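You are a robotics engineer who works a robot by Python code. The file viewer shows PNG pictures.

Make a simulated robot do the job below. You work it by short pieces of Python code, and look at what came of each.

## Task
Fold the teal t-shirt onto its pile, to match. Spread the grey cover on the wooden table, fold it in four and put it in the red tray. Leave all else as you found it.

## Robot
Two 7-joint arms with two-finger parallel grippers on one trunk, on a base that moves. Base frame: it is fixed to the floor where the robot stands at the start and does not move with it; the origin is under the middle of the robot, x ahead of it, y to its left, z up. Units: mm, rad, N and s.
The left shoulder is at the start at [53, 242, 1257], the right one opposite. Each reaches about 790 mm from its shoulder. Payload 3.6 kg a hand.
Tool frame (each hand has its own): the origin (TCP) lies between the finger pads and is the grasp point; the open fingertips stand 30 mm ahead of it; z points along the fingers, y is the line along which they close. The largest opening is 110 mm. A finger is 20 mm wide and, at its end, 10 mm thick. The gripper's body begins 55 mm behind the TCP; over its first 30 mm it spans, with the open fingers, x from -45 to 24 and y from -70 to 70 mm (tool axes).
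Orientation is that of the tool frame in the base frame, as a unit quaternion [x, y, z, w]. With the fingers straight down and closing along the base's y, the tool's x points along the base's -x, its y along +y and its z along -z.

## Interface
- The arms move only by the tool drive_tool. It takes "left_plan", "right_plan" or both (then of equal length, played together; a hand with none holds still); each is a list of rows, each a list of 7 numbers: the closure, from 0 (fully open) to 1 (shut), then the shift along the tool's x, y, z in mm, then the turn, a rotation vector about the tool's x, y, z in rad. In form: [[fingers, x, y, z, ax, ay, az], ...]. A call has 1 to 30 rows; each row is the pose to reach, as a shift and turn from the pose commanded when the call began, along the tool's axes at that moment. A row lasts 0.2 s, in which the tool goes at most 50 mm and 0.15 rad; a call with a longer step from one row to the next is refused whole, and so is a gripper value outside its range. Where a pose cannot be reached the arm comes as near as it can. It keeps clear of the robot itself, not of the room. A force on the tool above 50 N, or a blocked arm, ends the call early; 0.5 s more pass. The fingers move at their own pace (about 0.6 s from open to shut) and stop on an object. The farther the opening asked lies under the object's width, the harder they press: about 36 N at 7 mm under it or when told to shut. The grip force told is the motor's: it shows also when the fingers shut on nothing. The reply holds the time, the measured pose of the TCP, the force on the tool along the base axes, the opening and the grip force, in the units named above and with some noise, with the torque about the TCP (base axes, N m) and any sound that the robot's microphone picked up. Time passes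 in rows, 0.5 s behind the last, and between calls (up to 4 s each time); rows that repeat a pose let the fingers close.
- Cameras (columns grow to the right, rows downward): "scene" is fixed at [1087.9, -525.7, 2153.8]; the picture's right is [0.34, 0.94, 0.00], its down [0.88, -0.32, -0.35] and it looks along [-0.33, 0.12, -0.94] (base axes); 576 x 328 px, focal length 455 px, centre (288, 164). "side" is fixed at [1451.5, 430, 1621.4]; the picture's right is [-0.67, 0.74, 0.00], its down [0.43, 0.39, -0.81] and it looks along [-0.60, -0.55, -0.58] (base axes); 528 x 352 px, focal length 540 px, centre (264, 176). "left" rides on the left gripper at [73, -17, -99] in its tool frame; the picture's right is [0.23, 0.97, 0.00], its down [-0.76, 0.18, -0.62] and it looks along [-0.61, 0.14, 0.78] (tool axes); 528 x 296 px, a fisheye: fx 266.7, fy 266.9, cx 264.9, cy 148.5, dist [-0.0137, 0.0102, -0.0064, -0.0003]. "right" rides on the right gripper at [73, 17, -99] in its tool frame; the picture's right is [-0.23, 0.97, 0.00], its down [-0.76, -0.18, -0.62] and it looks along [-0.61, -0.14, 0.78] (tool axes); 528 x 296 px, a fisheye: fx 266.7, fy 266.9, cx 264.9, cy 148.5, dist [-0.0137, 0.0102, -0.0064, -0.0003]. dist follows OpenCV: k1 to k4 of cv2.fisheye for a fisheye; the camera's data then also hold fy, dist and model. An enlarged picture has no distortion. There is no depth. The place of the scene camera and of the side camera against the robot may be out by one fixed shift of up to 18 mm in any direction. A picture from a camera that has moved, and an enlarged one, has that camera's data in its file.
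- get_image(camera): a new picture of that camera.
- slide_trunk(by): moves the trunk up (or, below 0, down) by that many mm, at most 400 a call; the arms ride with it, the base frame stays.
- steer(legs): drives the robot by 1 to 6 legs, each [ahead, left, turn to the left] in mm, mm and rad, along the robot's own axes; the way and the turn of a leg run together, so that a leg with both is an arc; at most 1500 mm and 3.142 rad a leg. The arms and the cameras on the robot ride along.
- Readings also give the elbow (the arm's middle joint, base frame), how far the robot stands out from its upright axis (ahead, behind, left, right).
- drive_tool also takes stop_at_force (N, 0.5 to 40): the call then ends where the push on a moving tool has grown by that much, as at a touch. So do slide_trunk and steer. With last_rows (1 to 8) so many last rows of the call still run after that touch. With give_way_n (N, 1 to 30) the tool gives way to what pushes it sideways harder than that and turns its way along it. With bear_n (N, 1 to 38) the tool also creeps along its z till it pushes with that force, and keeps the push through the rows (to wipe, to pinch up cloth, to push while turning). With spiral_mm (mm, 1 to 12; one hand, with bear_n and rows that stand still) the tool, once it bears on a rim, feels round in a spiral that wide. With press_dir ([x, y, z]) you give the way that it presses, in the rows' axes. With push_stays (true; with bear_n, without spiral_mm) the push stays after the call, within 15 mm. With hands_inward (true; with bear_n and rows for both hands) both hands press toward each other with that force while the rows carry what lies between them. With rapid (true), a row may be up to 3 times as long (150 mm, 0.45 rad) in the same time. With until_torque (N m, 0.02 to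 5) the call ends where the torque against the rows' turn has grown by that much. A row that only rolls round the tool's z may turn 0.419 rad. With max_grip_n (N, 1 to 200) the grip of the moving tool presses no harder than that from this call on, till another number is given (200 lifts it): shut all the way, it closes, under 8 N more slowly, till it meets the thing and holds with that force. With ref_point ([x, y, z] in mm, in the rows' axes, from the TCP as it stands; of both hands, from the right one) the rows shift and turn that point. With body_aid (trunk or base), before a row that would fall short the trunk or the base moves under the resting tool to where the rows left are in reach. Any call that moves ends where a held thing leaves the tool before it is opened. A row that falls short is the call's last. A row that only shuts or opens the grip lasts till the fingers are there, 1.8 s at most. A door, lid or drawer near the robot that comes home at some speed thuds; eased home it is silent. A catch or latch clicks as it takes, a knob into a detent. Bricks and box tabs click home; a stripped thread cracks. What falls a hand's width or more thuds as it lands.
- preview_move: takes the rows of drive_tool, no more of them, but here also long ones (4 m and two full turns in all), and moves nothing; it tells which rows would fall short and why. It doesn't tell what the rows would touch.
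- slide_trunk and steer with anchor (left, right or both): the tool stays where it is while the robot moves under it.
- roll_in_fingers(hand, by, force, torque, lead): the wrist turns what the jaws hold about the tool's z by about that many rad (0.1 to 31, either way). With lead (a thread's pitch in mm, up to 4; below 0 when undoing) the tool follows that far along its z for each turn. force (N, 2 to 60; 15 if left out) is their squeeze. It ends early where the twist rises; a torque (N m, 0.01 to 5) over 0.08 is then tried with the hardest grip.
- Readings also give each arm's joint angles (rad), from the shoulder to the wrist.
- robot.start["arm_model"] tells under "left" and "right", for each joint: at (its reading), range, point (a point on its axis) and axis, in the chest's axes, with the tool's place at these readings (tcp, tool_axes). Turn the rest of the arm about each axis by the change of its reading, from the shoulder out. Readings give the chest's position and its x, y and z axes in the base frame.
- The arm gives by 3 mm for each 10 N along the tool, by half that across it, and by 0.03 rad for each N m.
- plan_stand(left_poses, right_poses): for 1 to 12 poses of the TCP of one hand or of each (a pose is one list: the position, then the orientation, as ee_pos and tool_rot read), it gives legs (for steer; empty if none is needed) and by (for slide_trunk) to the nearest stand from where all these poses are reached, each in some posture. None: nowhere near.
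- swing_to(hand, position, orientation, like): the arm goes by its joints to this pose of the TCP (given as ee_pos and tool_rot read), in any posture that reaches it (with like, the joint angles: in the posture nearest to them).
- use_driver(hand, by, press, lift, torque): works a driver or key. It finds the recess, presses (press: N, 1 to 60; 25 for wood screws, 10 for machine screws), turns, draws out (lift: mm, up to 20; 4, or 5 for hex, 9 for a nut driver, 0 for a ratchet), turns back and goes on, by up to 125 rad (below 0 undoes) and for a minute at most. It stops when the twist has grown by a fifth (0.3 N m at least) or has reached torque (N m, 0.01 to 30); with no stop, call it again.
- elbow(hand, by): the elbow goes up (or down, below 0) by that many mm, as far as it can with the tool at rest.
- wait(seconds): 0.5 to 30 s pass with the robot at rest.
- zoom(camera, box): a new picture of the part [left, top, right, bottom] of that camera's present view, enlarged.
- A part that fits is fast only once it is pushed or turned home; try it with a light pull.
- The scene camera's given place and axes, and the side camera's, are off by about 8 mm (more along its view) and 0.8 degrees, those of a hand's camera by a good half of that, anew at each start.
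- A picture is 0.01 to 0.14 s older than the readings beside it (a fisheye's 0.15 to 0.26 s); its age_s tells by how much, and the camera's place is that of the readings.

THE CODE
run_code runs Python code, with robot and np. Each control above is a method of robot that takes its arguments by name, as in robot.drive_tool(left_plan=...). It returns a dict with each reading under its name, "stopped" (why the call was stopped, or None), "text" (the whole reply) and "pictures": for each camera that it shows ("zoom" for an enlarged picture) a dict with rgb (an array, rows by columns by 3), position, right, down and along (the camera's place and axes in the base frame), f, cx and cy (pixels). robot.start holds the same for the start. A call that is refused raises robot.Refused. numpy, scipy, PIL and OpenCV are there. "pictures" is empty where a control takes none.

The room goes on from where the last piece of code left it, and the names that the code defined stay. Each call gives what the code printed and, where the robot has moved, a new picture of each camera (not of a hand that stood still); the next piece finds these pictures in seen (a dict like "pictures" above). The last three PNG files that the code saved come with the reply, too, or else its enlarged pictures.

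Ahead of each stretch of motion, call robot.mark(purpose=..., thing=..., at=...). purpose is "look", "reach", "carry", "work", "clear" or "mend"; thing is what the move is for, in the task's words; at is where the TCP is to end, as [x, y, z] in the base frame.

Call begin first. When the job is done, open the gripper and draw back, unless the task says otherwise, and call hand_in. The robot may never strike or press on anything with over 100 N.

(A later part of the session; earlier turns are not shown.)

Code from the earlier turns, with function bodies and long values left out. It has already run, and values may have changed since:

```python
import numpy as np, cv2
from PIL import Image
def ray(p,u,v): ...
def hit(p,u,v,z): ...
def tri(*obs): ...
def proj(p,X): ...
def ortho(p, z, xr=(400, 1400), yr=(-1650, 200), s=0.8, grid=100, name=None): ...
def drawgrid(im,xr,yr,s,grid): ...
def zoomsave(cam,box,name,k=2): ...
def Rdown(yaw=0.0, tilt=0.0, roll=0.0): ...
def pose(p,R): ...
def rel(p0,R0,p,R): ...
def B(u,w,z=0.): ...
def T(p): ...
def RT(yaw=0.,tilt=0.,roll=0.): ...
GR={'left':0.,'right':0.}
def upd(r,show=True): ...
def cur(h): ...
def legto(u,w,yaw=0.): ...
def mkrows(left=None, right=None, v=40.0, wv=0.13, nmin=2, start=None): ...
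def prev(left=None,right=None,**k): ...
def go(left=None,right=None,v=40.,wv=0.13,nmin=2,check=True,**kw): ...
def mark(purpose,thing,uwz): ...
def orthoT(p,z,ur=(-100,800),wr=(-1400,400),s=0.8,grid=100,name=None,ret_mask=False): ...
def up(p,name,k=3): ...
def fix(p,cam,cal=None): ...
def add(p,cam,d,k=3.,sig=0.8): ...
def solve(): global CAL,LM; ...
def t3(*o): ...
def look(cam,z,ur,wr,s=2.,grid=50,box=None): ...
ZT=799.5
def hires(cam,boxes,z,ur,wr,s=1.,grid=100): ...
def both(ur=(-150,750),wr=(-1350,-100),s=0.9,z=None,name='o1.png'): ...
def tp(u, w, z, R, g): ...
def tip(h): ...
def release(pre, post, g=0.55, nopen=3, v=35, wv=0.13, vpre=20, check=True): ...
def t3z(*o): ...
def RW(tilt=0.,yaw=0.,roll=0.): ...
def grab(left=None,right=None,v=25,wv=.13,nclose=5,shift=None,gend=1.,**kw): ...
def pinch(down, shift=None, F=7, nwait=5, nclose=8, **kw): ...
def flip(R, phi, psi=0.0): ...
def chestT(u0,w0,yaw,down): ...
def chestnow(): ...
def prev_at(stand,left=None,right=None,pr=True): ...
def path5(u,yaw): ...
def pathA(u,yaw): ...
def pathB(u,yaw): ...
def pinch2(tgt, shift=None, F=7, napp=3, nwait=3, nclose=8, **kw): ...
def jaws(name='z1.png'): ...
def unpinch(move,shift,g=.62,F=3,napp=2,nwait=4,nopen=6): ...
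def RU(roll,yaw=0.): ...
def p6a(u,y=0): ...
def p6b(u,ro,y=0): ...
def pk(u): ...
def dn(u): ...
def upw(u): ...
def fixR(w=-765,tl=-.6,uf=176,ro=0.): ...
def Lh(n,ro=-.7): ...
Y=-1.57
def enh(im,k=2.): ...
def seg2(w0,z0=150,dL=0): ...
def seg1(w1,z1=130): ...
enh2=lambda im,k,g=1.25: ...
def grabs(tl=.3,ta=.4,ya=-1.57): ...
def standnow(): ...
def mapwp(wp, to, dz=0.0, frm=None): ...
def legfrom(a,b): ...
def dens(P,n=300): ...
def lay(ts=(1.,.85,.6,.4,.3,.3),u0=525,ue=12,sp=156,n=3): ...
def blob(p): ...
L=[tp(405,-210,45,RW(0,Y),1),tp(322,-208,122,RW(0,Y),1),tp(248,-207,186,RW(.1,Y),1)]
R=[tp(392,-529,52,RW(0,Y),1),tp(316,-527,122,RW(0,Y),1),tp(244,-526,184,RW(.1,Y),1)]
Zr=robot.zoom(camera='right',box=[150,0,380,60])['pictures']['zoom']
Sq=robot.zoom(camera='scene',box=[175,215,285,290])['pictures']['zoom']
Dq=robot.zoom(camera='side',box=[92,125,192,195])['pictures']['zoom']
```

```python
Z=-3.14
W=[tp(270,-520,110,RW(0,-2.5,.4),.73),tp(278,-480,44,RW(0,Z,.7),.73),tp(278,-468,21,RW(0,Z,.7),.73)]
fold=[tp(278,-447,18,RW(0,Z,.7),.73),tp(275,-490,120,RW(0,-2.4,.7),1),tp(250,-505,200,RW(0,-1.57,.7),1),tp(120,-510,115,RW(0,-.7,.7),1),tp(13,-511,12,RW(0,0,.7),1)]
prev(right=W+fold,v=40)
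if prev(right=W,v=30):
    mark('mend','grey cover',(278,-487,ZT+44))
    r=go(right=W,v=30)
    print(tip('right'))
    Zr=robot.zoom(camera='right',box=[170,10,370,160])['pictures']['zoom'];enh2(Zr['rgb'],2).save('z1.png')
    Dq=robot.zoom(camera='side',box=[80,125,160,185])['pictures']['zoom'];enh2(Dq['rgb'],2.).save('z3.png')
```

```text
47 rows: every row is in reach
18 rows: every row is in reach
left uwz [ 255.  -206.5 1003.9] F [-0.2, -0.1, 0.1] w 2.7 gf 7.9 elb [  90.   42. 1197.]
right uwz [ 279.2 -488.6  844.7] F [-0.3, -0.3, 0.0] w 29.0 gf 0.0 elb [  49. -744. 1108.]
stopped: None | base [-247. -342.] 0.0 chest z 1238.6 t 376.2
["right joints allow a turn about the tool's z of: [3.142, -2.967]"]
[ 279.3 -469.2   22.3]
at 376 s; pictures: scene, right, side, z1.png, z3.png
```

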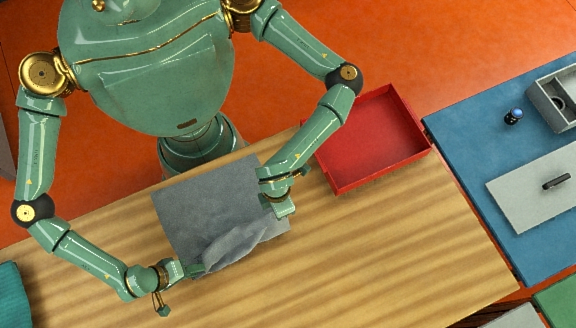

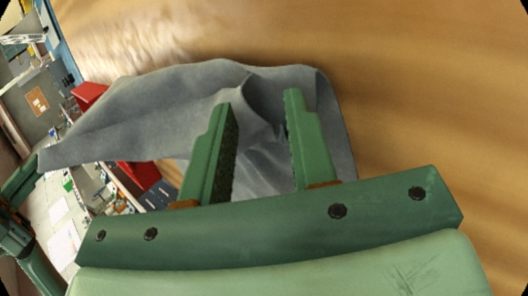

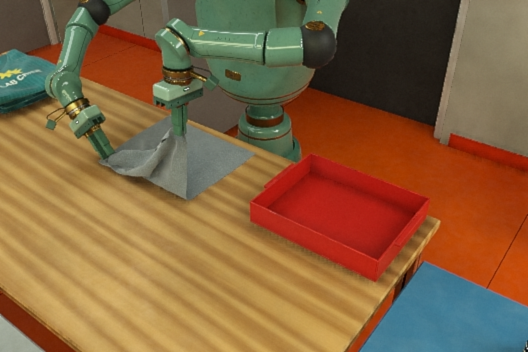

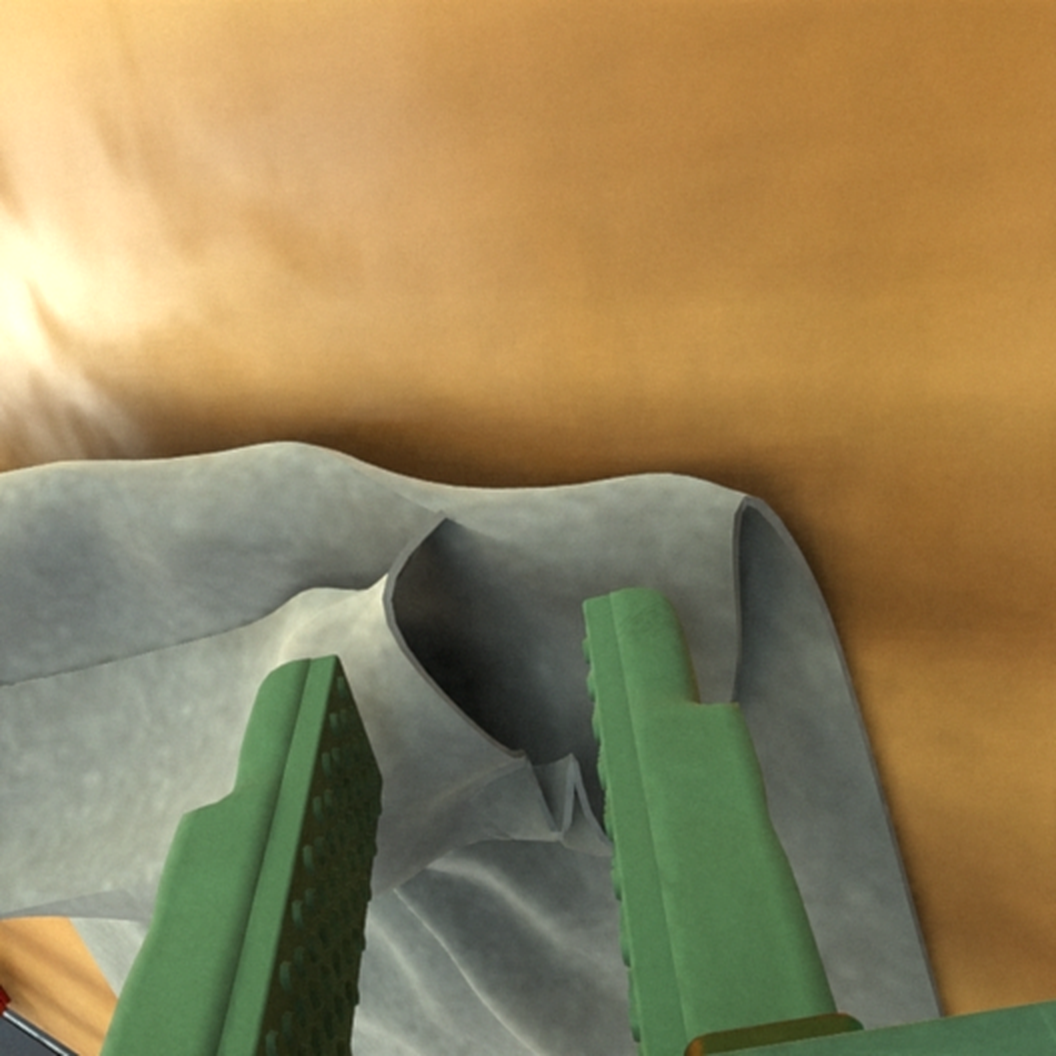

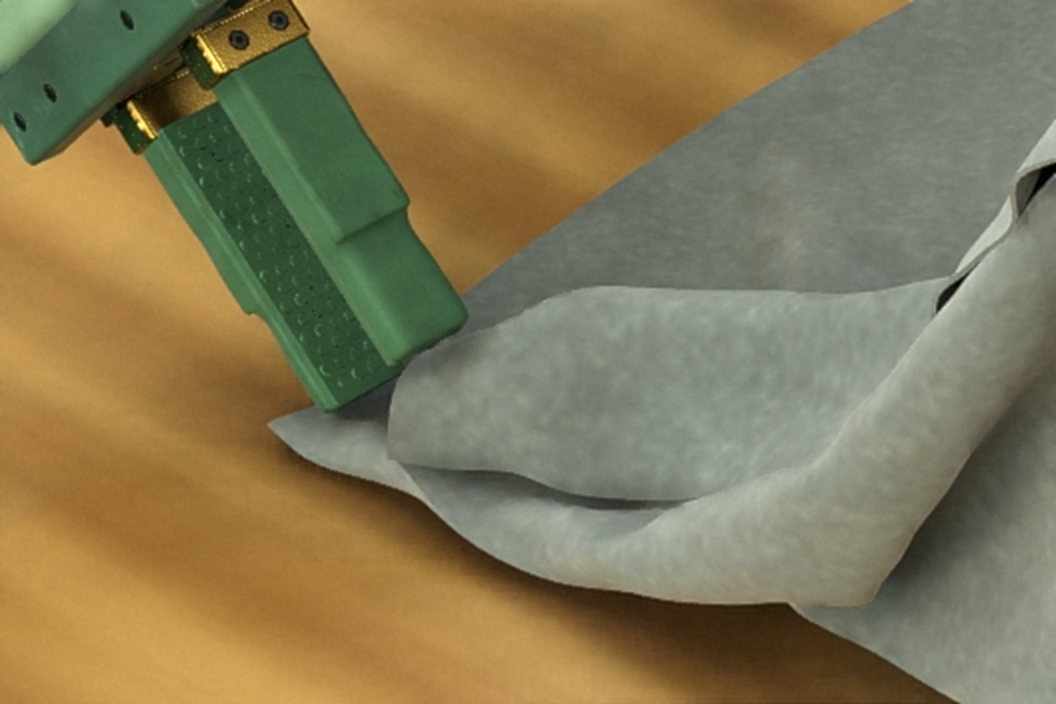

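```python
mark('mend','grey cover',(280,-466,ZT+40))
r=grab(right=[tp(280,-447,17,RW(0,Z,.7),.73)],v=10,nclose=3)
print(tip('right'))
Zr=robot.zoom(camera='right',box=[170,10,370,160])['pictures']['zoom'];enh2(Zr['rgb'],1.6).save('z1.png')
Dq=robot.zoom(camera='side',box=[80,125,160,185])['pictures']['zoom'];enh2(Dq['rgb'],2.).save('z3.png')
```

```text
left uwz [ 254.9 -206.4 1003.8] F [-0.2, 0.0, -0.1] w 2.7 gf 7.3 elb [  90.   42. 1197.]
right uwz [ 279.4 -465.6  839.5] F [-0.2, -0.3, -0.2] w 1.9 gf 21.1 elb [  56. -730. 1104.]
stopped: None | base [-247. -342.] 0.0 chest z 1238.6 t 378.6
['left_mean force: [-0.15, -0.07, -0.03]', 'right_mean force: [-0.29, -0.43, -0.01]', "right joints allow a turn about the tool's z of: [3.665, -2.967]"]
[ 279.4 -446.4   17. ]
at 379 s; pictures: scene, right, side, z1.png, z3.png
```

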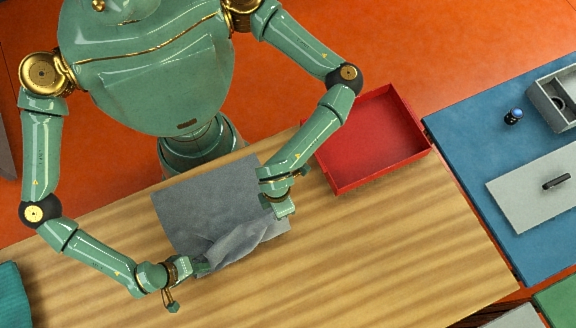

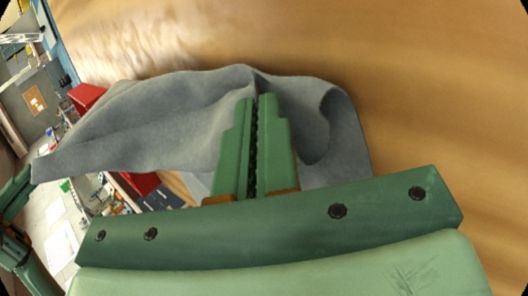

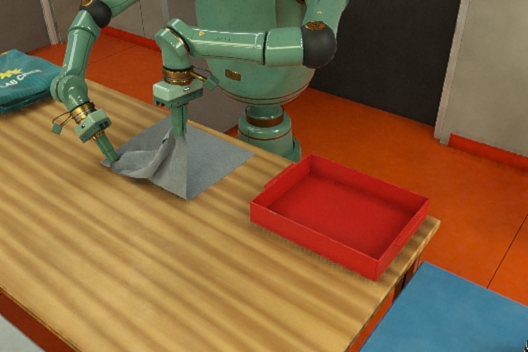

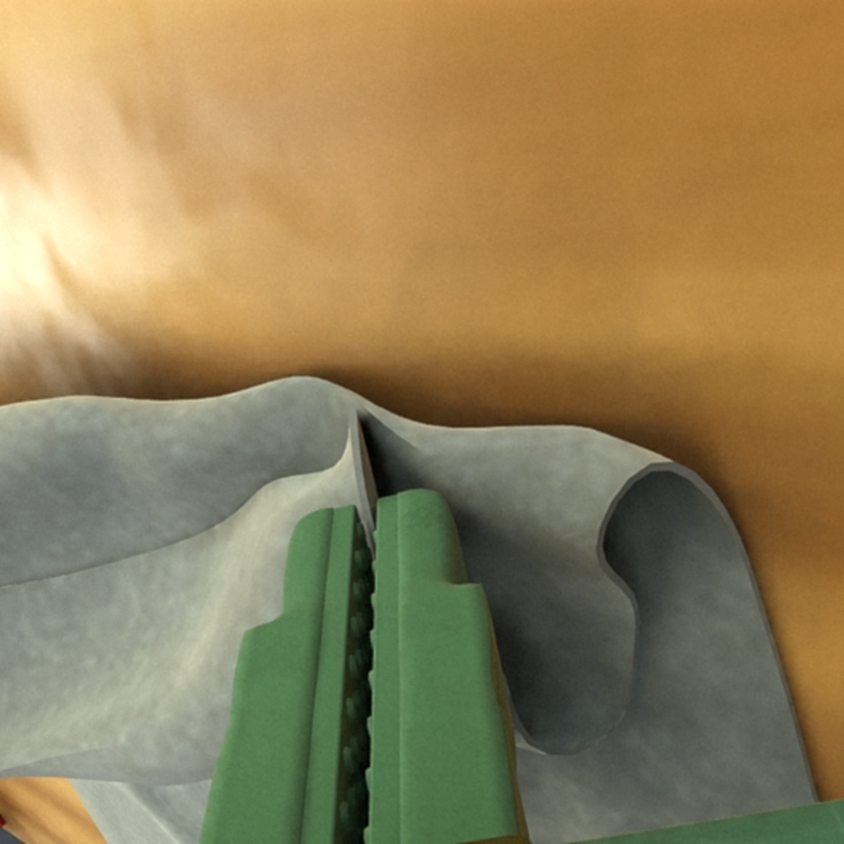

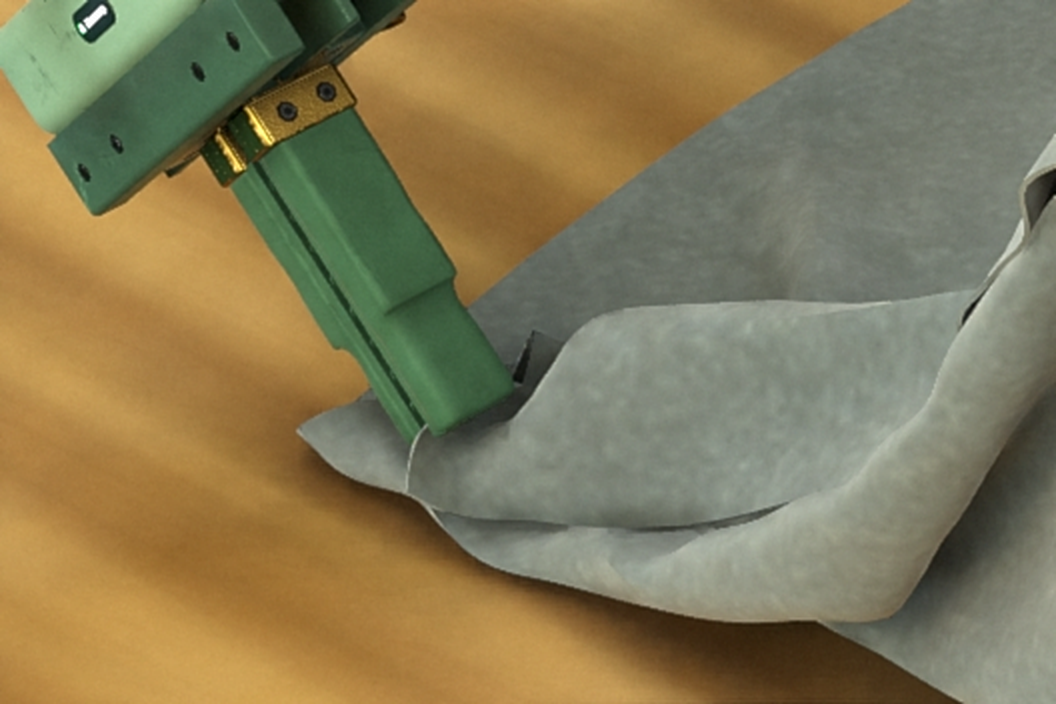

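```python
R=[tp(274,-478,90,RW(0,-2.6,.7),1),tp(256,-514,198,RW(0,-1.65,.7),1)]
L=[tp(255,-204,177,RW(.1,Y),1),tp(250,-200,182,RW(.1,Y),1)]
if prev(L,R,v=26):
    mark('mend','grey cover',(256,-533,ZT+221))
    r=go(L,R,v=26)
    print(tip('left'),tip('right'))
    Dq=robot.zoom(camera='side',box=[30,40,290,220])['pictures']['zoom'];enh2(Dq['rgb'],2.4).save('z3.png')
    i1,_=look('scene',ZT-1,(-60,330),(-600,-130),2.5,50,box=[130,130,320,290]);enh2(i1,1).save('o1.png')
```

```text
13 rows: every row is in reach
left uwz [ 247.5 -200.4 1011.6] F [-0.3, 0.0, -0.2] w 2.7 gf 7.8 elb [  86.   52. 1202.]
right uwz [ 256.  -534.4 1019.8] F [-0.5, -0.1, 0.4] w 1.9 gf 21.6 elb [  15. -818. 1194.]
stopped: None | base [-247. -342.] 0.0 chest z 1239.9 t 381.7
["left joints allow a turn about the tool's z of: [3.491, -2.967]", "right joints allow a turn about the tool's z of: [4.363, -1.571]"]
[ 250.5 -200.5  182.3] [ 256.  -514.9  197.4]
at 382 s; pictures: scene, right, left, side, z3.png, o1.png
```

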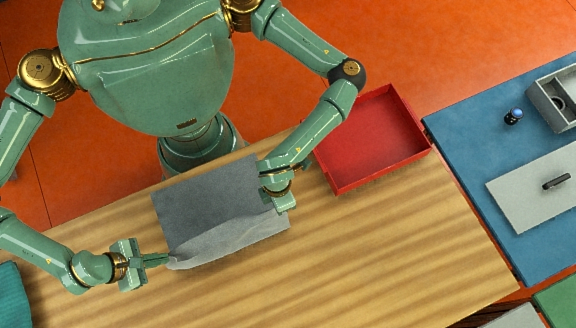

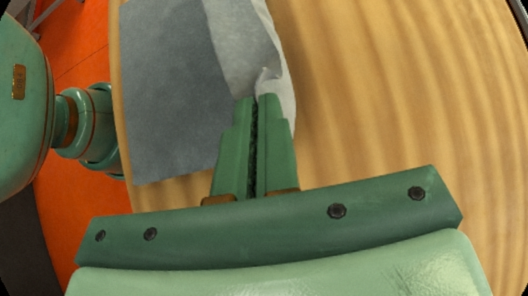

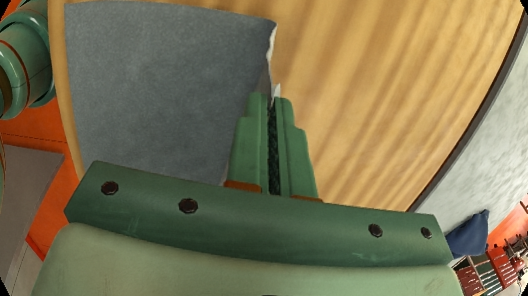

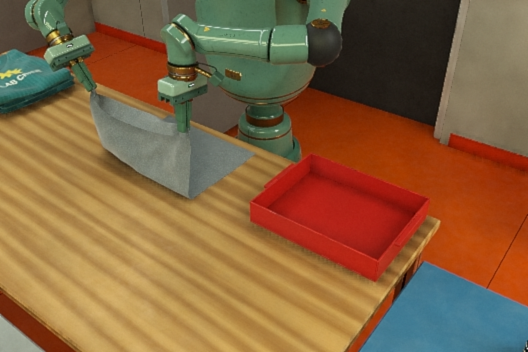

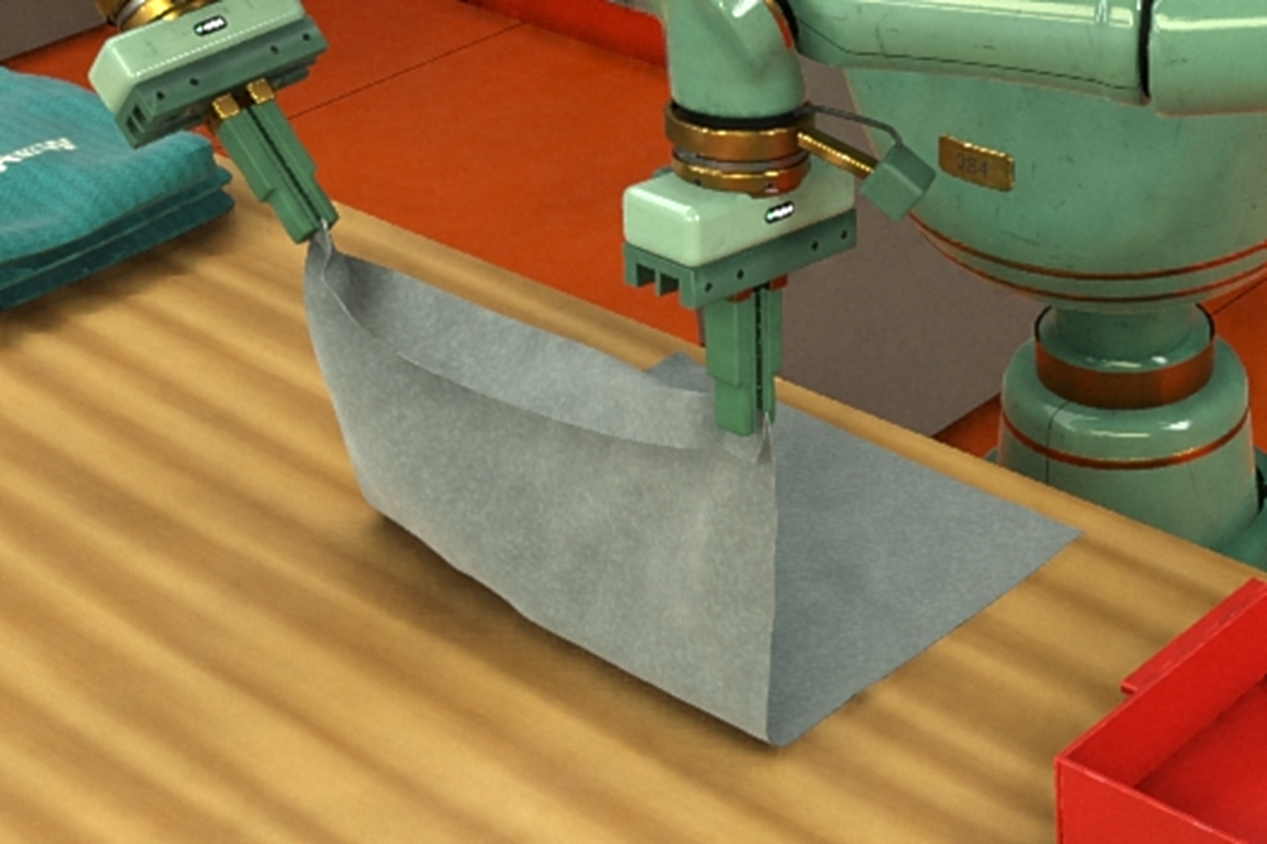

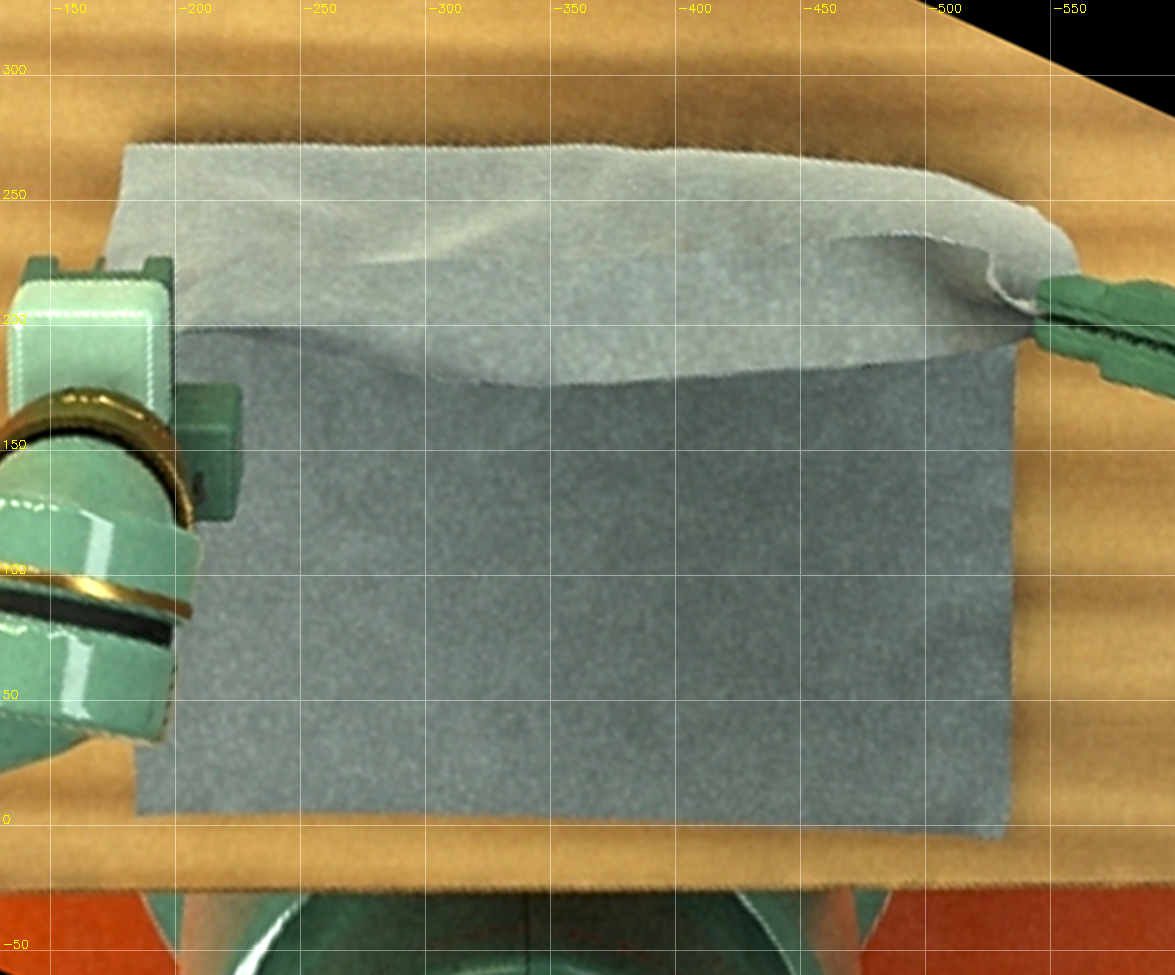

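```python
L=[tp(205,-200,152,RW(.2,Y),1),tp(130,-199,80,RW(.35,Y),1),tp(58,-198,10,RW(.45,Y),1)]
R=[tp(195,-516,168,RW(0,-1.25,.7),1),tp(105,-518,90,RW(0,-.6,.7),1),tp(20,-519,13,RW(0,0,.7),1)]
if prev(L,R,v=24):
    mark('work','grey cover',(45,-198,ZT+37))
    r=go(L,R,v=24)
    print(tip('left'),tip('right'))
    Dq=robot.zoom(camera='side',box=[90,80,290,220])['pictures']['zoom'];enh2(Dq['rgb'],2.4).save('z3.png')
    i1,_=look('scene',ZT-1,(-60,330),(-600,-130),2.5,50,box=[130,130,320,290]);enh2(i1,1).save('o1.png')
```

```text
14 rows: every row is in reach
left uwz [  44.5 -197.7  837.8] F [0.2, -0.4, 0.3] w 2.7 gf 7.9 elb [   3.   83. 1067.]
right uwz [  19.7 -538.4  835.5] F [-0.3, -0.1, 0.3] w 1.9 gf 20.9 elb [ -94. -869. 1147.]
stopped: None | base [-247. -342.] 0.0 chest z 1239.1 t 385.4
["left joints allow a turn about the tool's z of: [4.363, -3.84]", "right joints allow a turn about the tool's z of: [5.76, -0.349]"]
[  57.4 -197.6   11.2] [  19.7 -519.2   13. ]
at 385 s; pictures: scene, right, left, side, z3.png, o1.png
```

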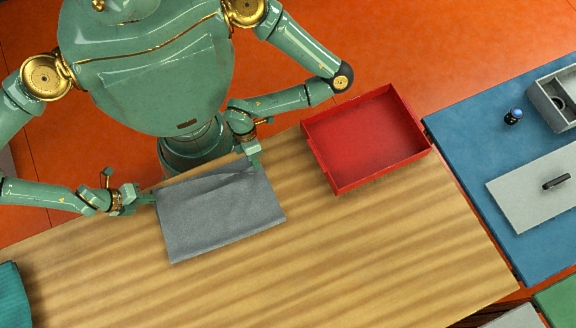

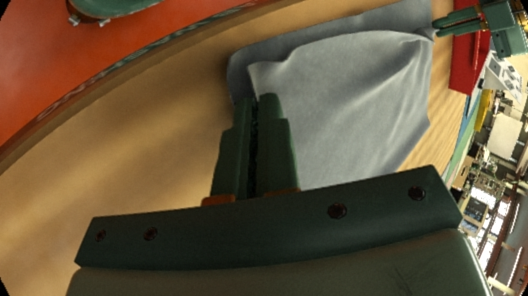

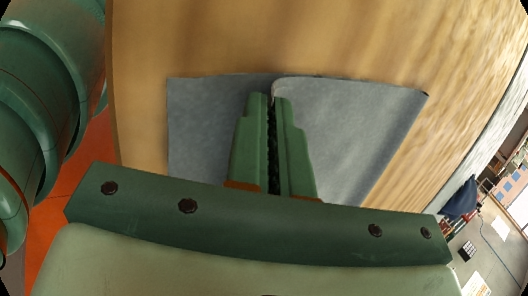

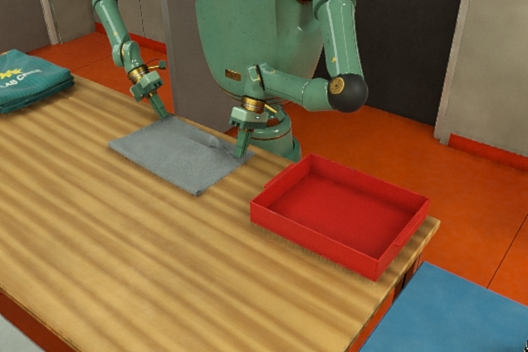

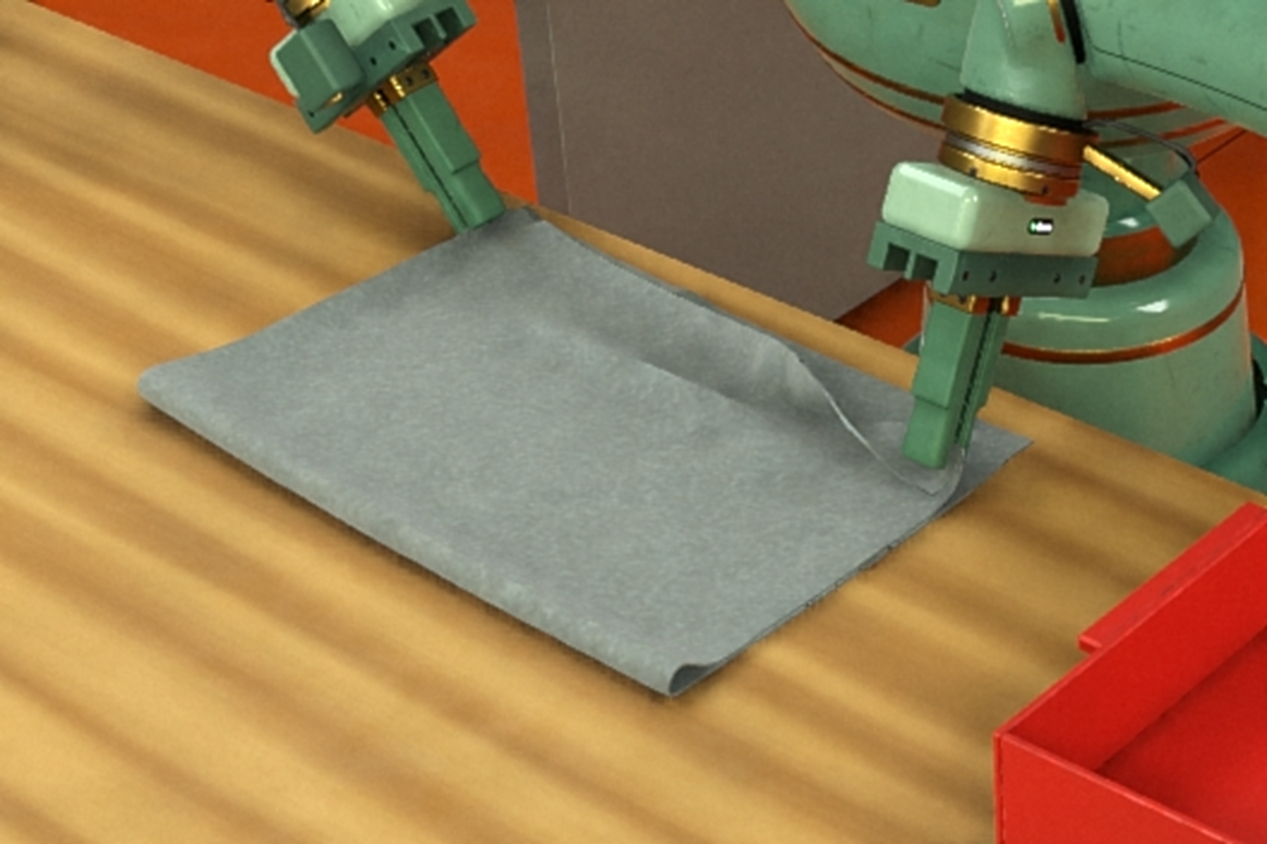

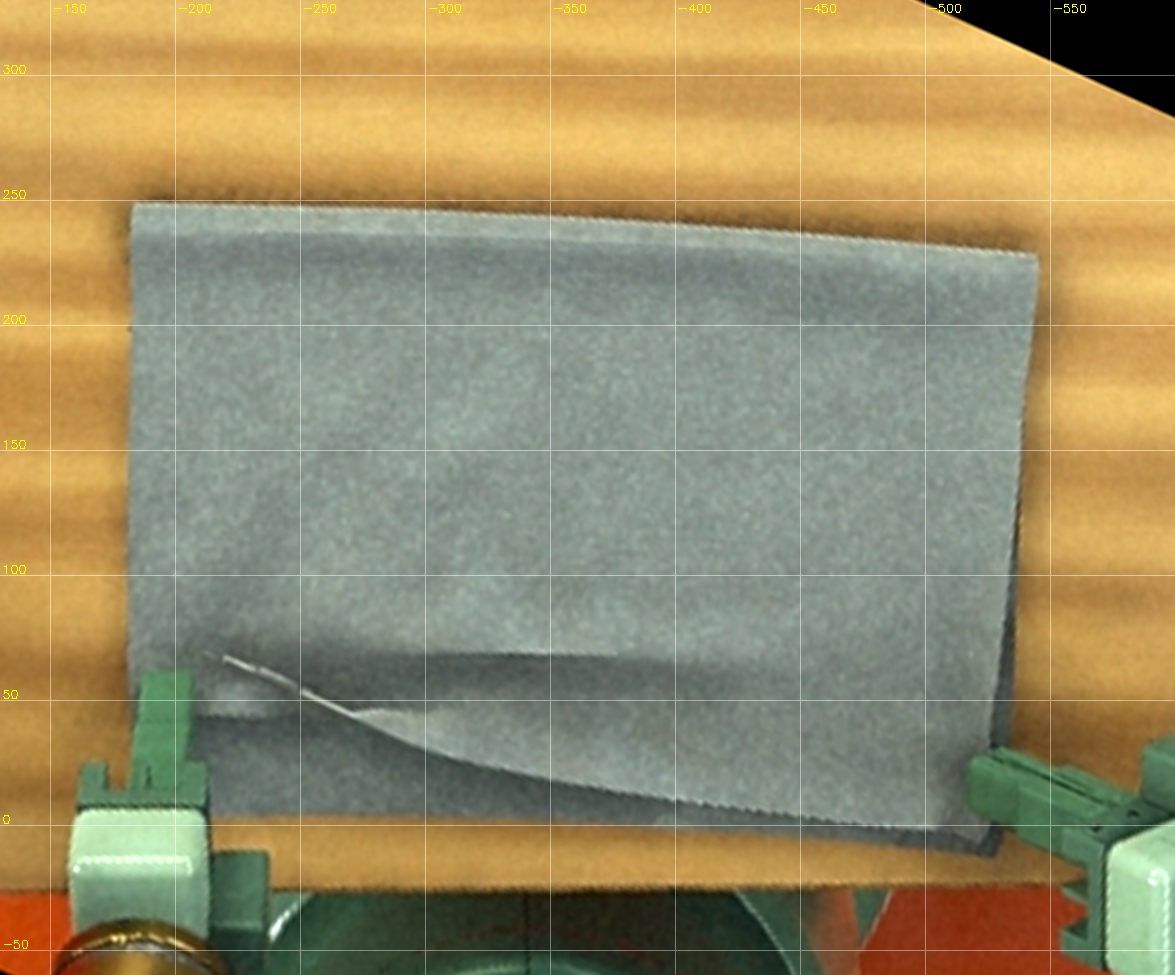

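```python
print(tip('left'), tip('right'), GR)
```

```text
[  57.4 -197.6   11.2] [  19.7 -519.2   13. ] {'left': 1, 'right': 1}
at 385 s; pictures: none, as the robot has not moved
```

```python
p1=robot.zoom(camera='scene',box=[130,130,320,290])['pictures']['zoom']
p2=robot.zoom(camera='side',box=[90,80,290,220])['pictures']['zoom']
p3=robot.get_image(camera='left')['pictures']['left']
p4=robot.get_image(camera='right')['pictures']['right']
Image.fromarray(p1['rgb']).save('a1.png');Image.fromarray(p2['rgb']).save('a2.png')
Image.fromarray(np.vstack([p3['rgb'],p4['rgb']])).resize((1056,1184),Image.LANCZOS).save('a3.png')
```

```text
at 385 s; pictures: a1.png, a2.png, a3.png
```

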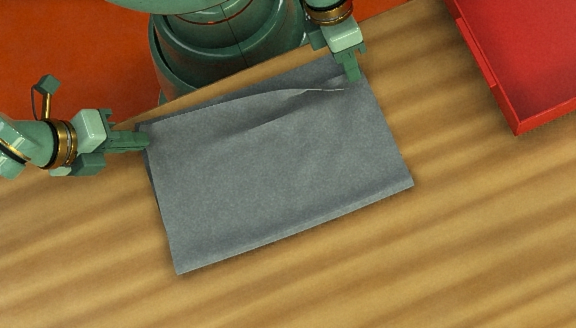

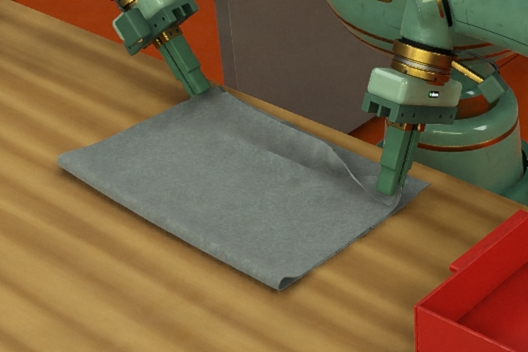

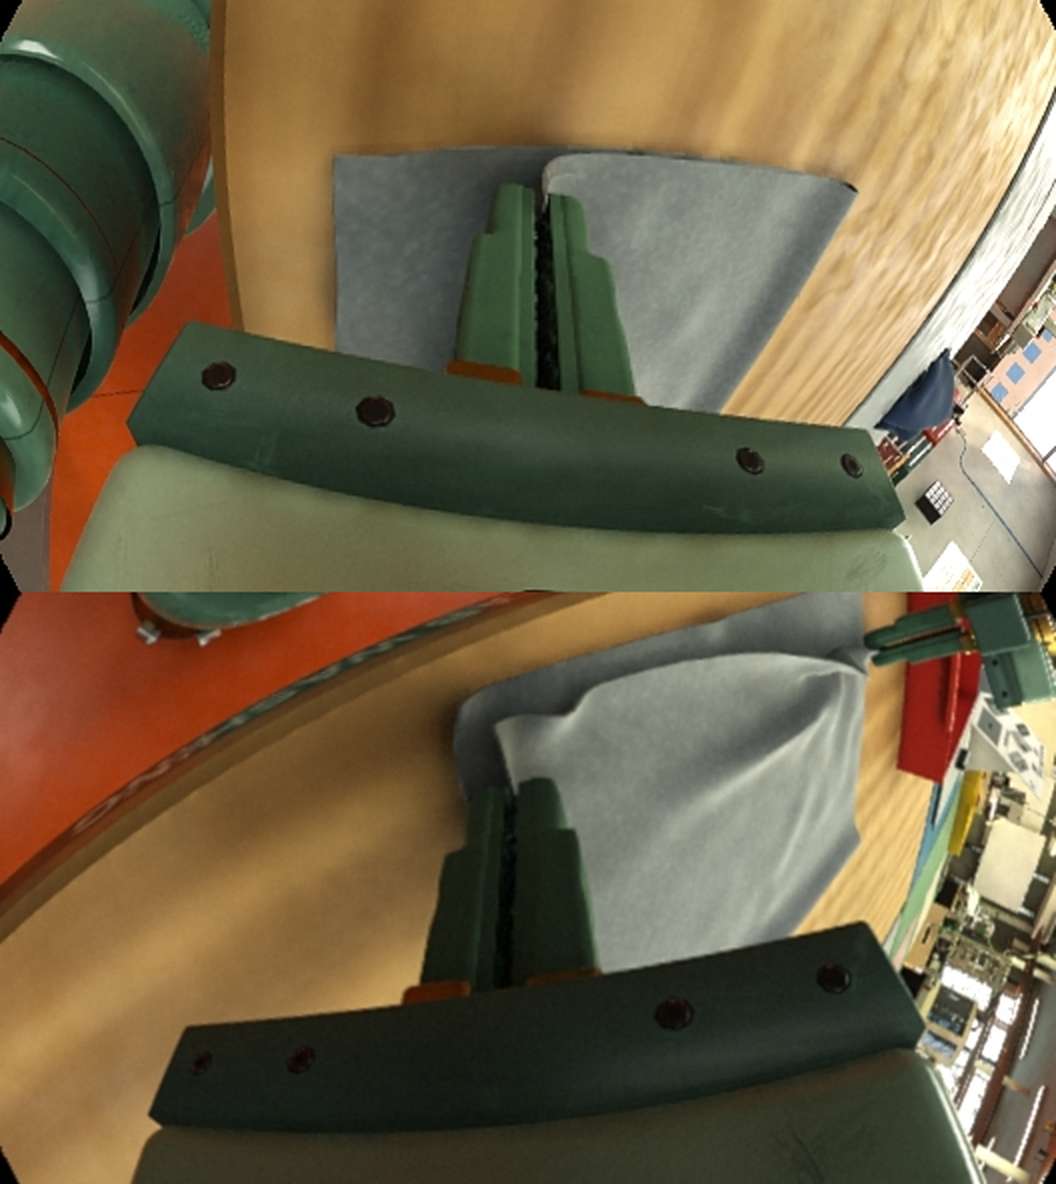

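```python
p1=robot.zoom(camera='scene',box=[200,140,280,185])['pictures']['zoom']
p2=robot.zoom(camera='side',box=[195,120,265,175])['pictures']['zoom']
p3=robot.zoom(camera='right',box=[330,0,480,84])['pictures']['zoom']
Image.fromarray(p1['rgb']).resize((1152,648),Image.LANCZOS).save('a1.png');Image.fromarray(p2['rgb']).resize((p2['rgb'].shape[1]*2,p2['rgb'].shape[0]*2),Image.LANCZOS).save('a2.png')
Image.fromarray(p3['rgb']).resize((p3['rgb'].shape[1]*2,p3['rgb'].shape[0]*2),Image.LANCZOS).save('a3.png')
```

```text
at 385 s; pictures: a1.png, a2.png, a3.png
```

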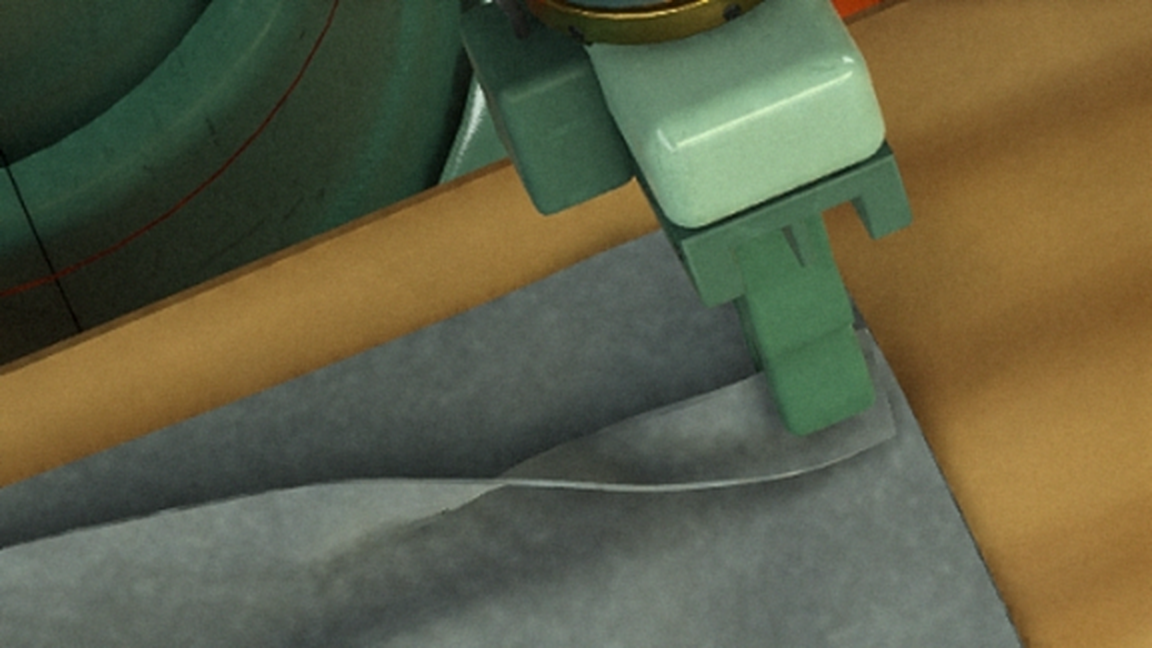

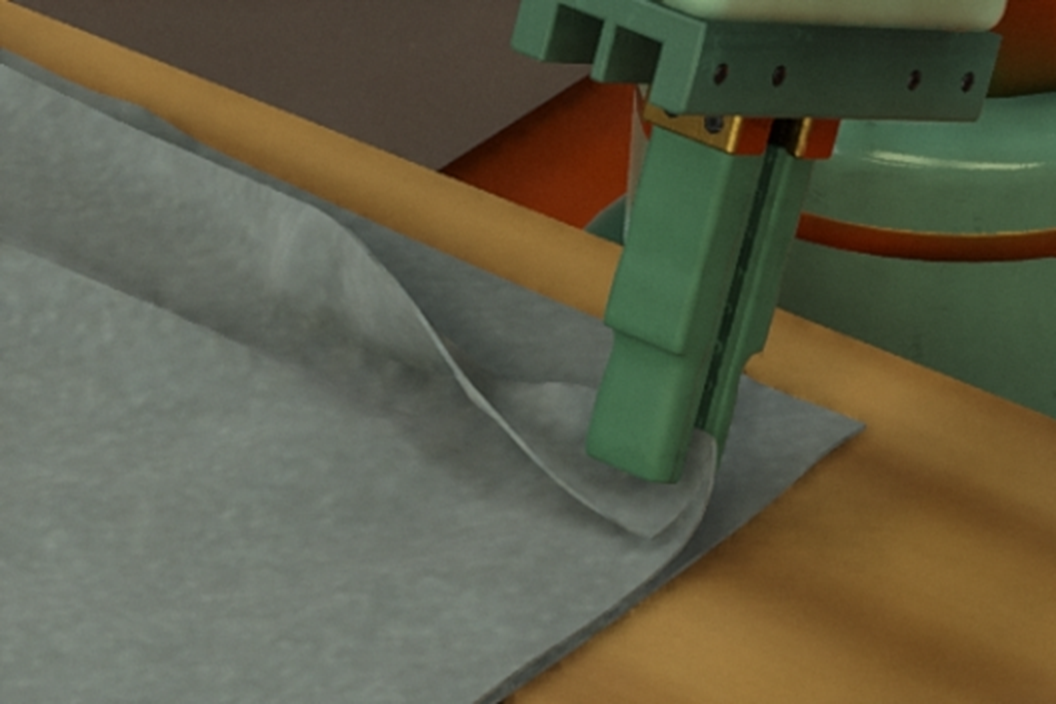

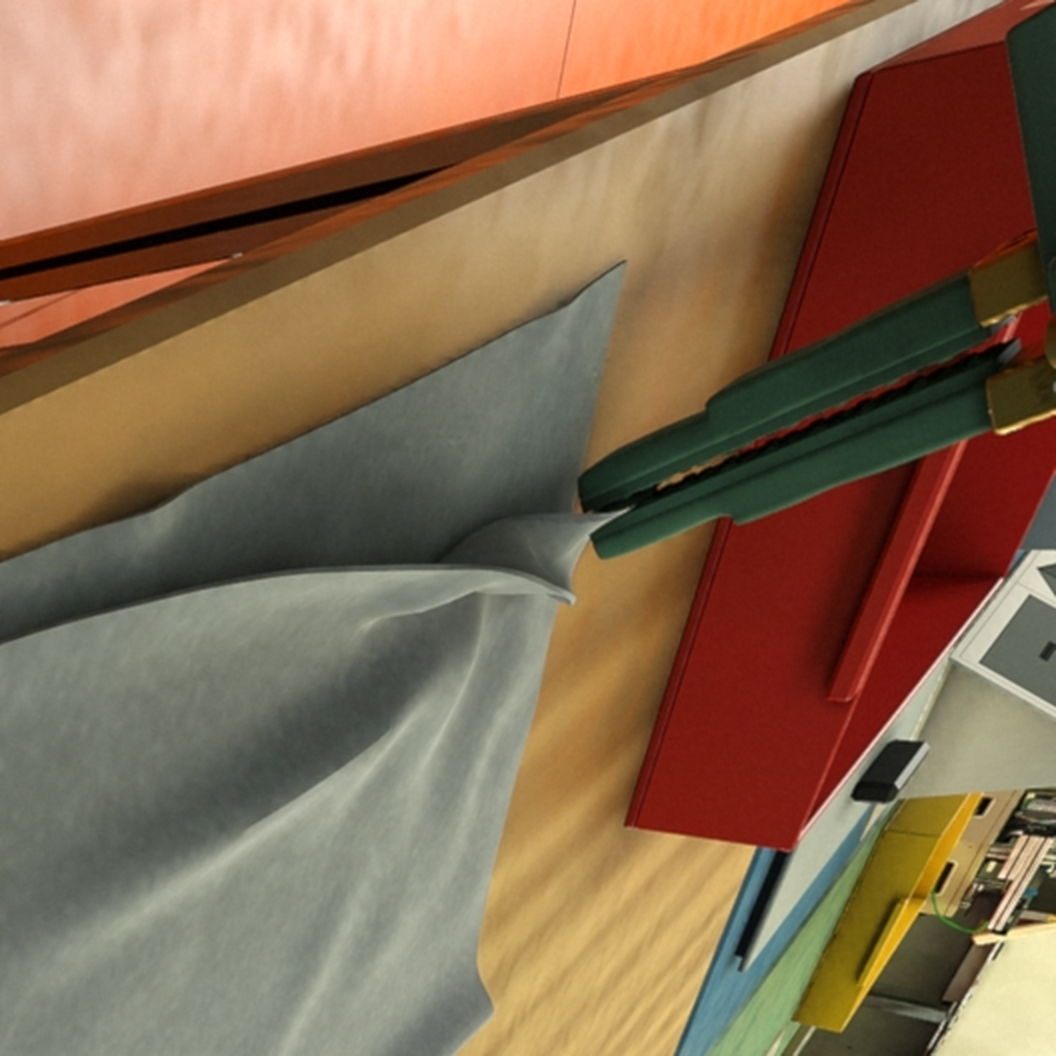

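```python
R=RW(.45,Y)
wp=[tp(52,-198,16,RW(.25,Y),.42)]
mark('clear','grey cover',wp[-1][0][:2]+(wp[-1][0][2],))
rows=mkrows(left=wp,v=3,wv=.06)
print(len(rows['left_plan']))
r=go(left=wp,v=3,wv=.07,nmin=4)
p2=robot.zoom(camera='side',box=[150,100,290,200])['pictures']['zoom']
p3=robot.zoom(camera='right',box=[230,0,480,140])['pictures']['zoom']
Image.fromarray(p2['rgb']).resize((p2['rgb'].shape[1]*2,p2['rgb'].shape[0]*2),Image.LANCZOS).save('a2.png')
Image.fromarray(p3['rgb']).resize((p3['rgb'].shape[1]*2,p3['rgb'].shape[0]*2),Image.LANCZOS).save('a3.png')
```

```text
5
left uwz [  43.8 -198.7  843.9] F [-0.2, 0.0, -0.3] w 63.6 gf 0.1 elb [  15.   85. 1085.]
right uwz [  20.1 -538.5  835. ] F [-0.3, -0.2, 0.2] w 1.9 gf 21.1 elb [ -94. -869. 1146.]
stopped: None | base [-247. -342.] 0.0 chest z 1239.1 t 386.6
["left joints allow a turn about the tool's z of: [4.189, -3.491]"]
at 387 s; pictures: scene, left, side, a2.png, a3.png
```

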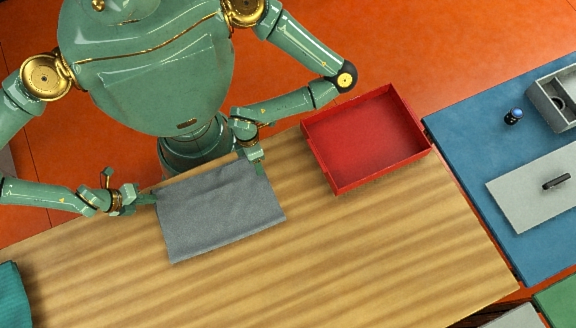

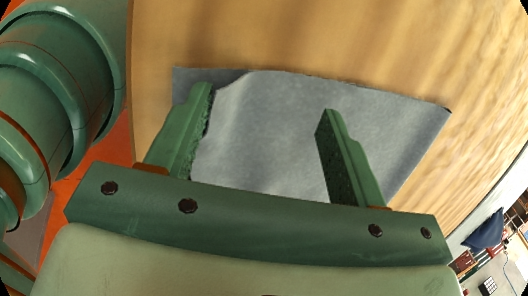

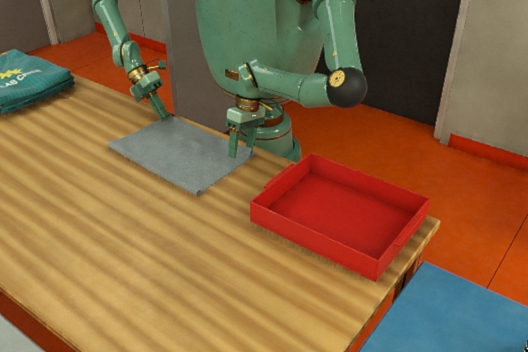

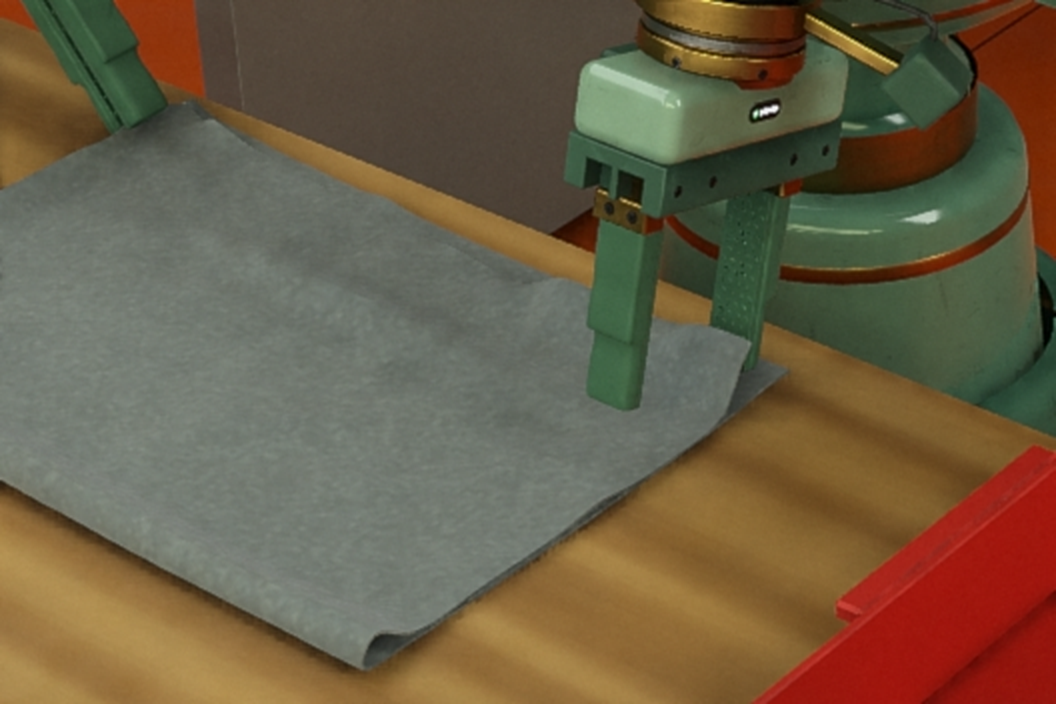

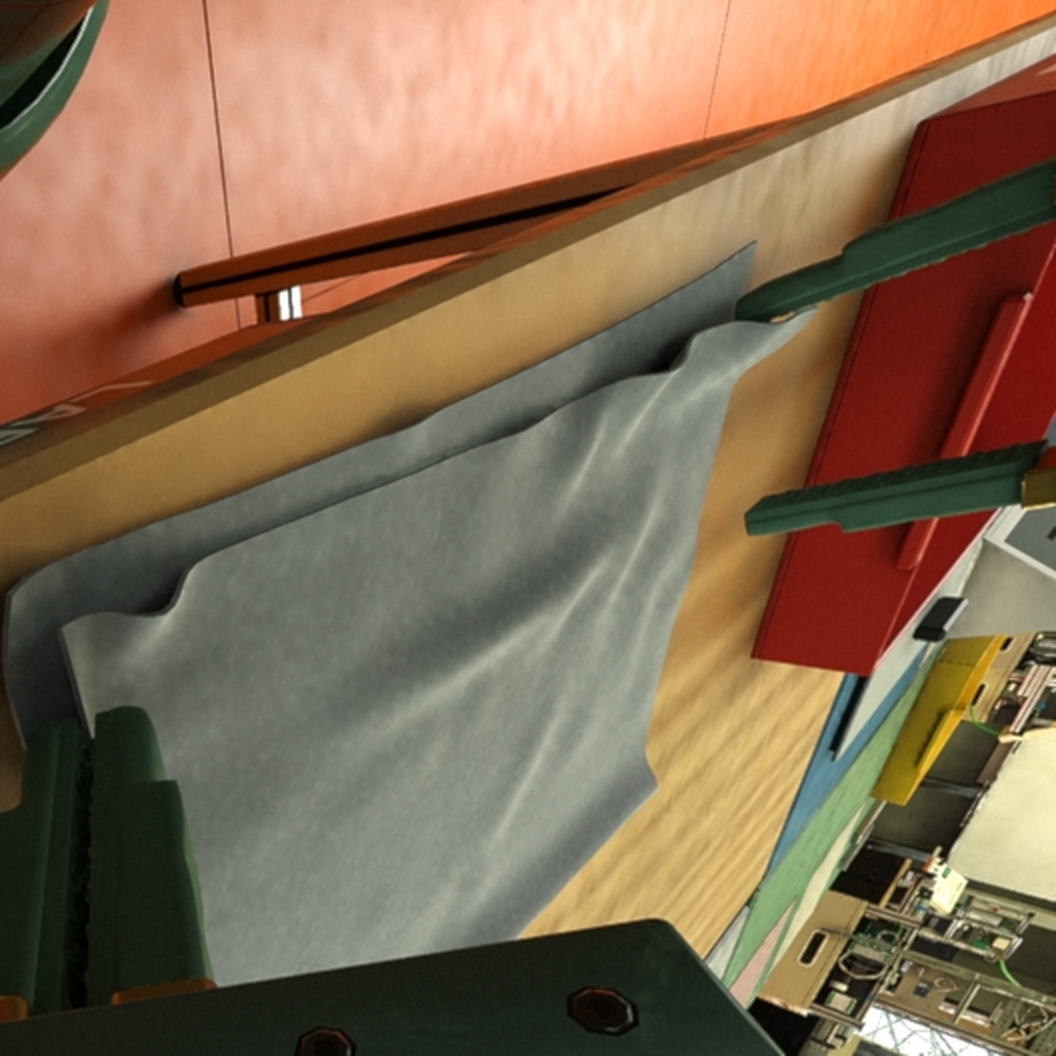

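```python
a,ps=look('scene',ZT+3,(-60,290),(-580,-140),2.4,50,[130,130,320,290])
b,pd=look('side',ZT+3,(-60,290),(-580,-140),2.4,50,[90,80,290,220])
pr_=robot.get_image(camera='right')['pictures']['right'];pl_=robot.get_image(camera='left')['pictures']['left']
c=orthoT(fix(pr_,'right'),ZT+2,(-60,290),(-580,-140),2.4,50)
enh2(a,1).save('a1.png') if False else Image.fromarray(a).save('a1.png')
Image.fromarray(b).save('a2.png');Image.fromarray(c).save('a3.png')
```

```text
at 387 s; pictures: a1.png, a2.png, a3.png
```

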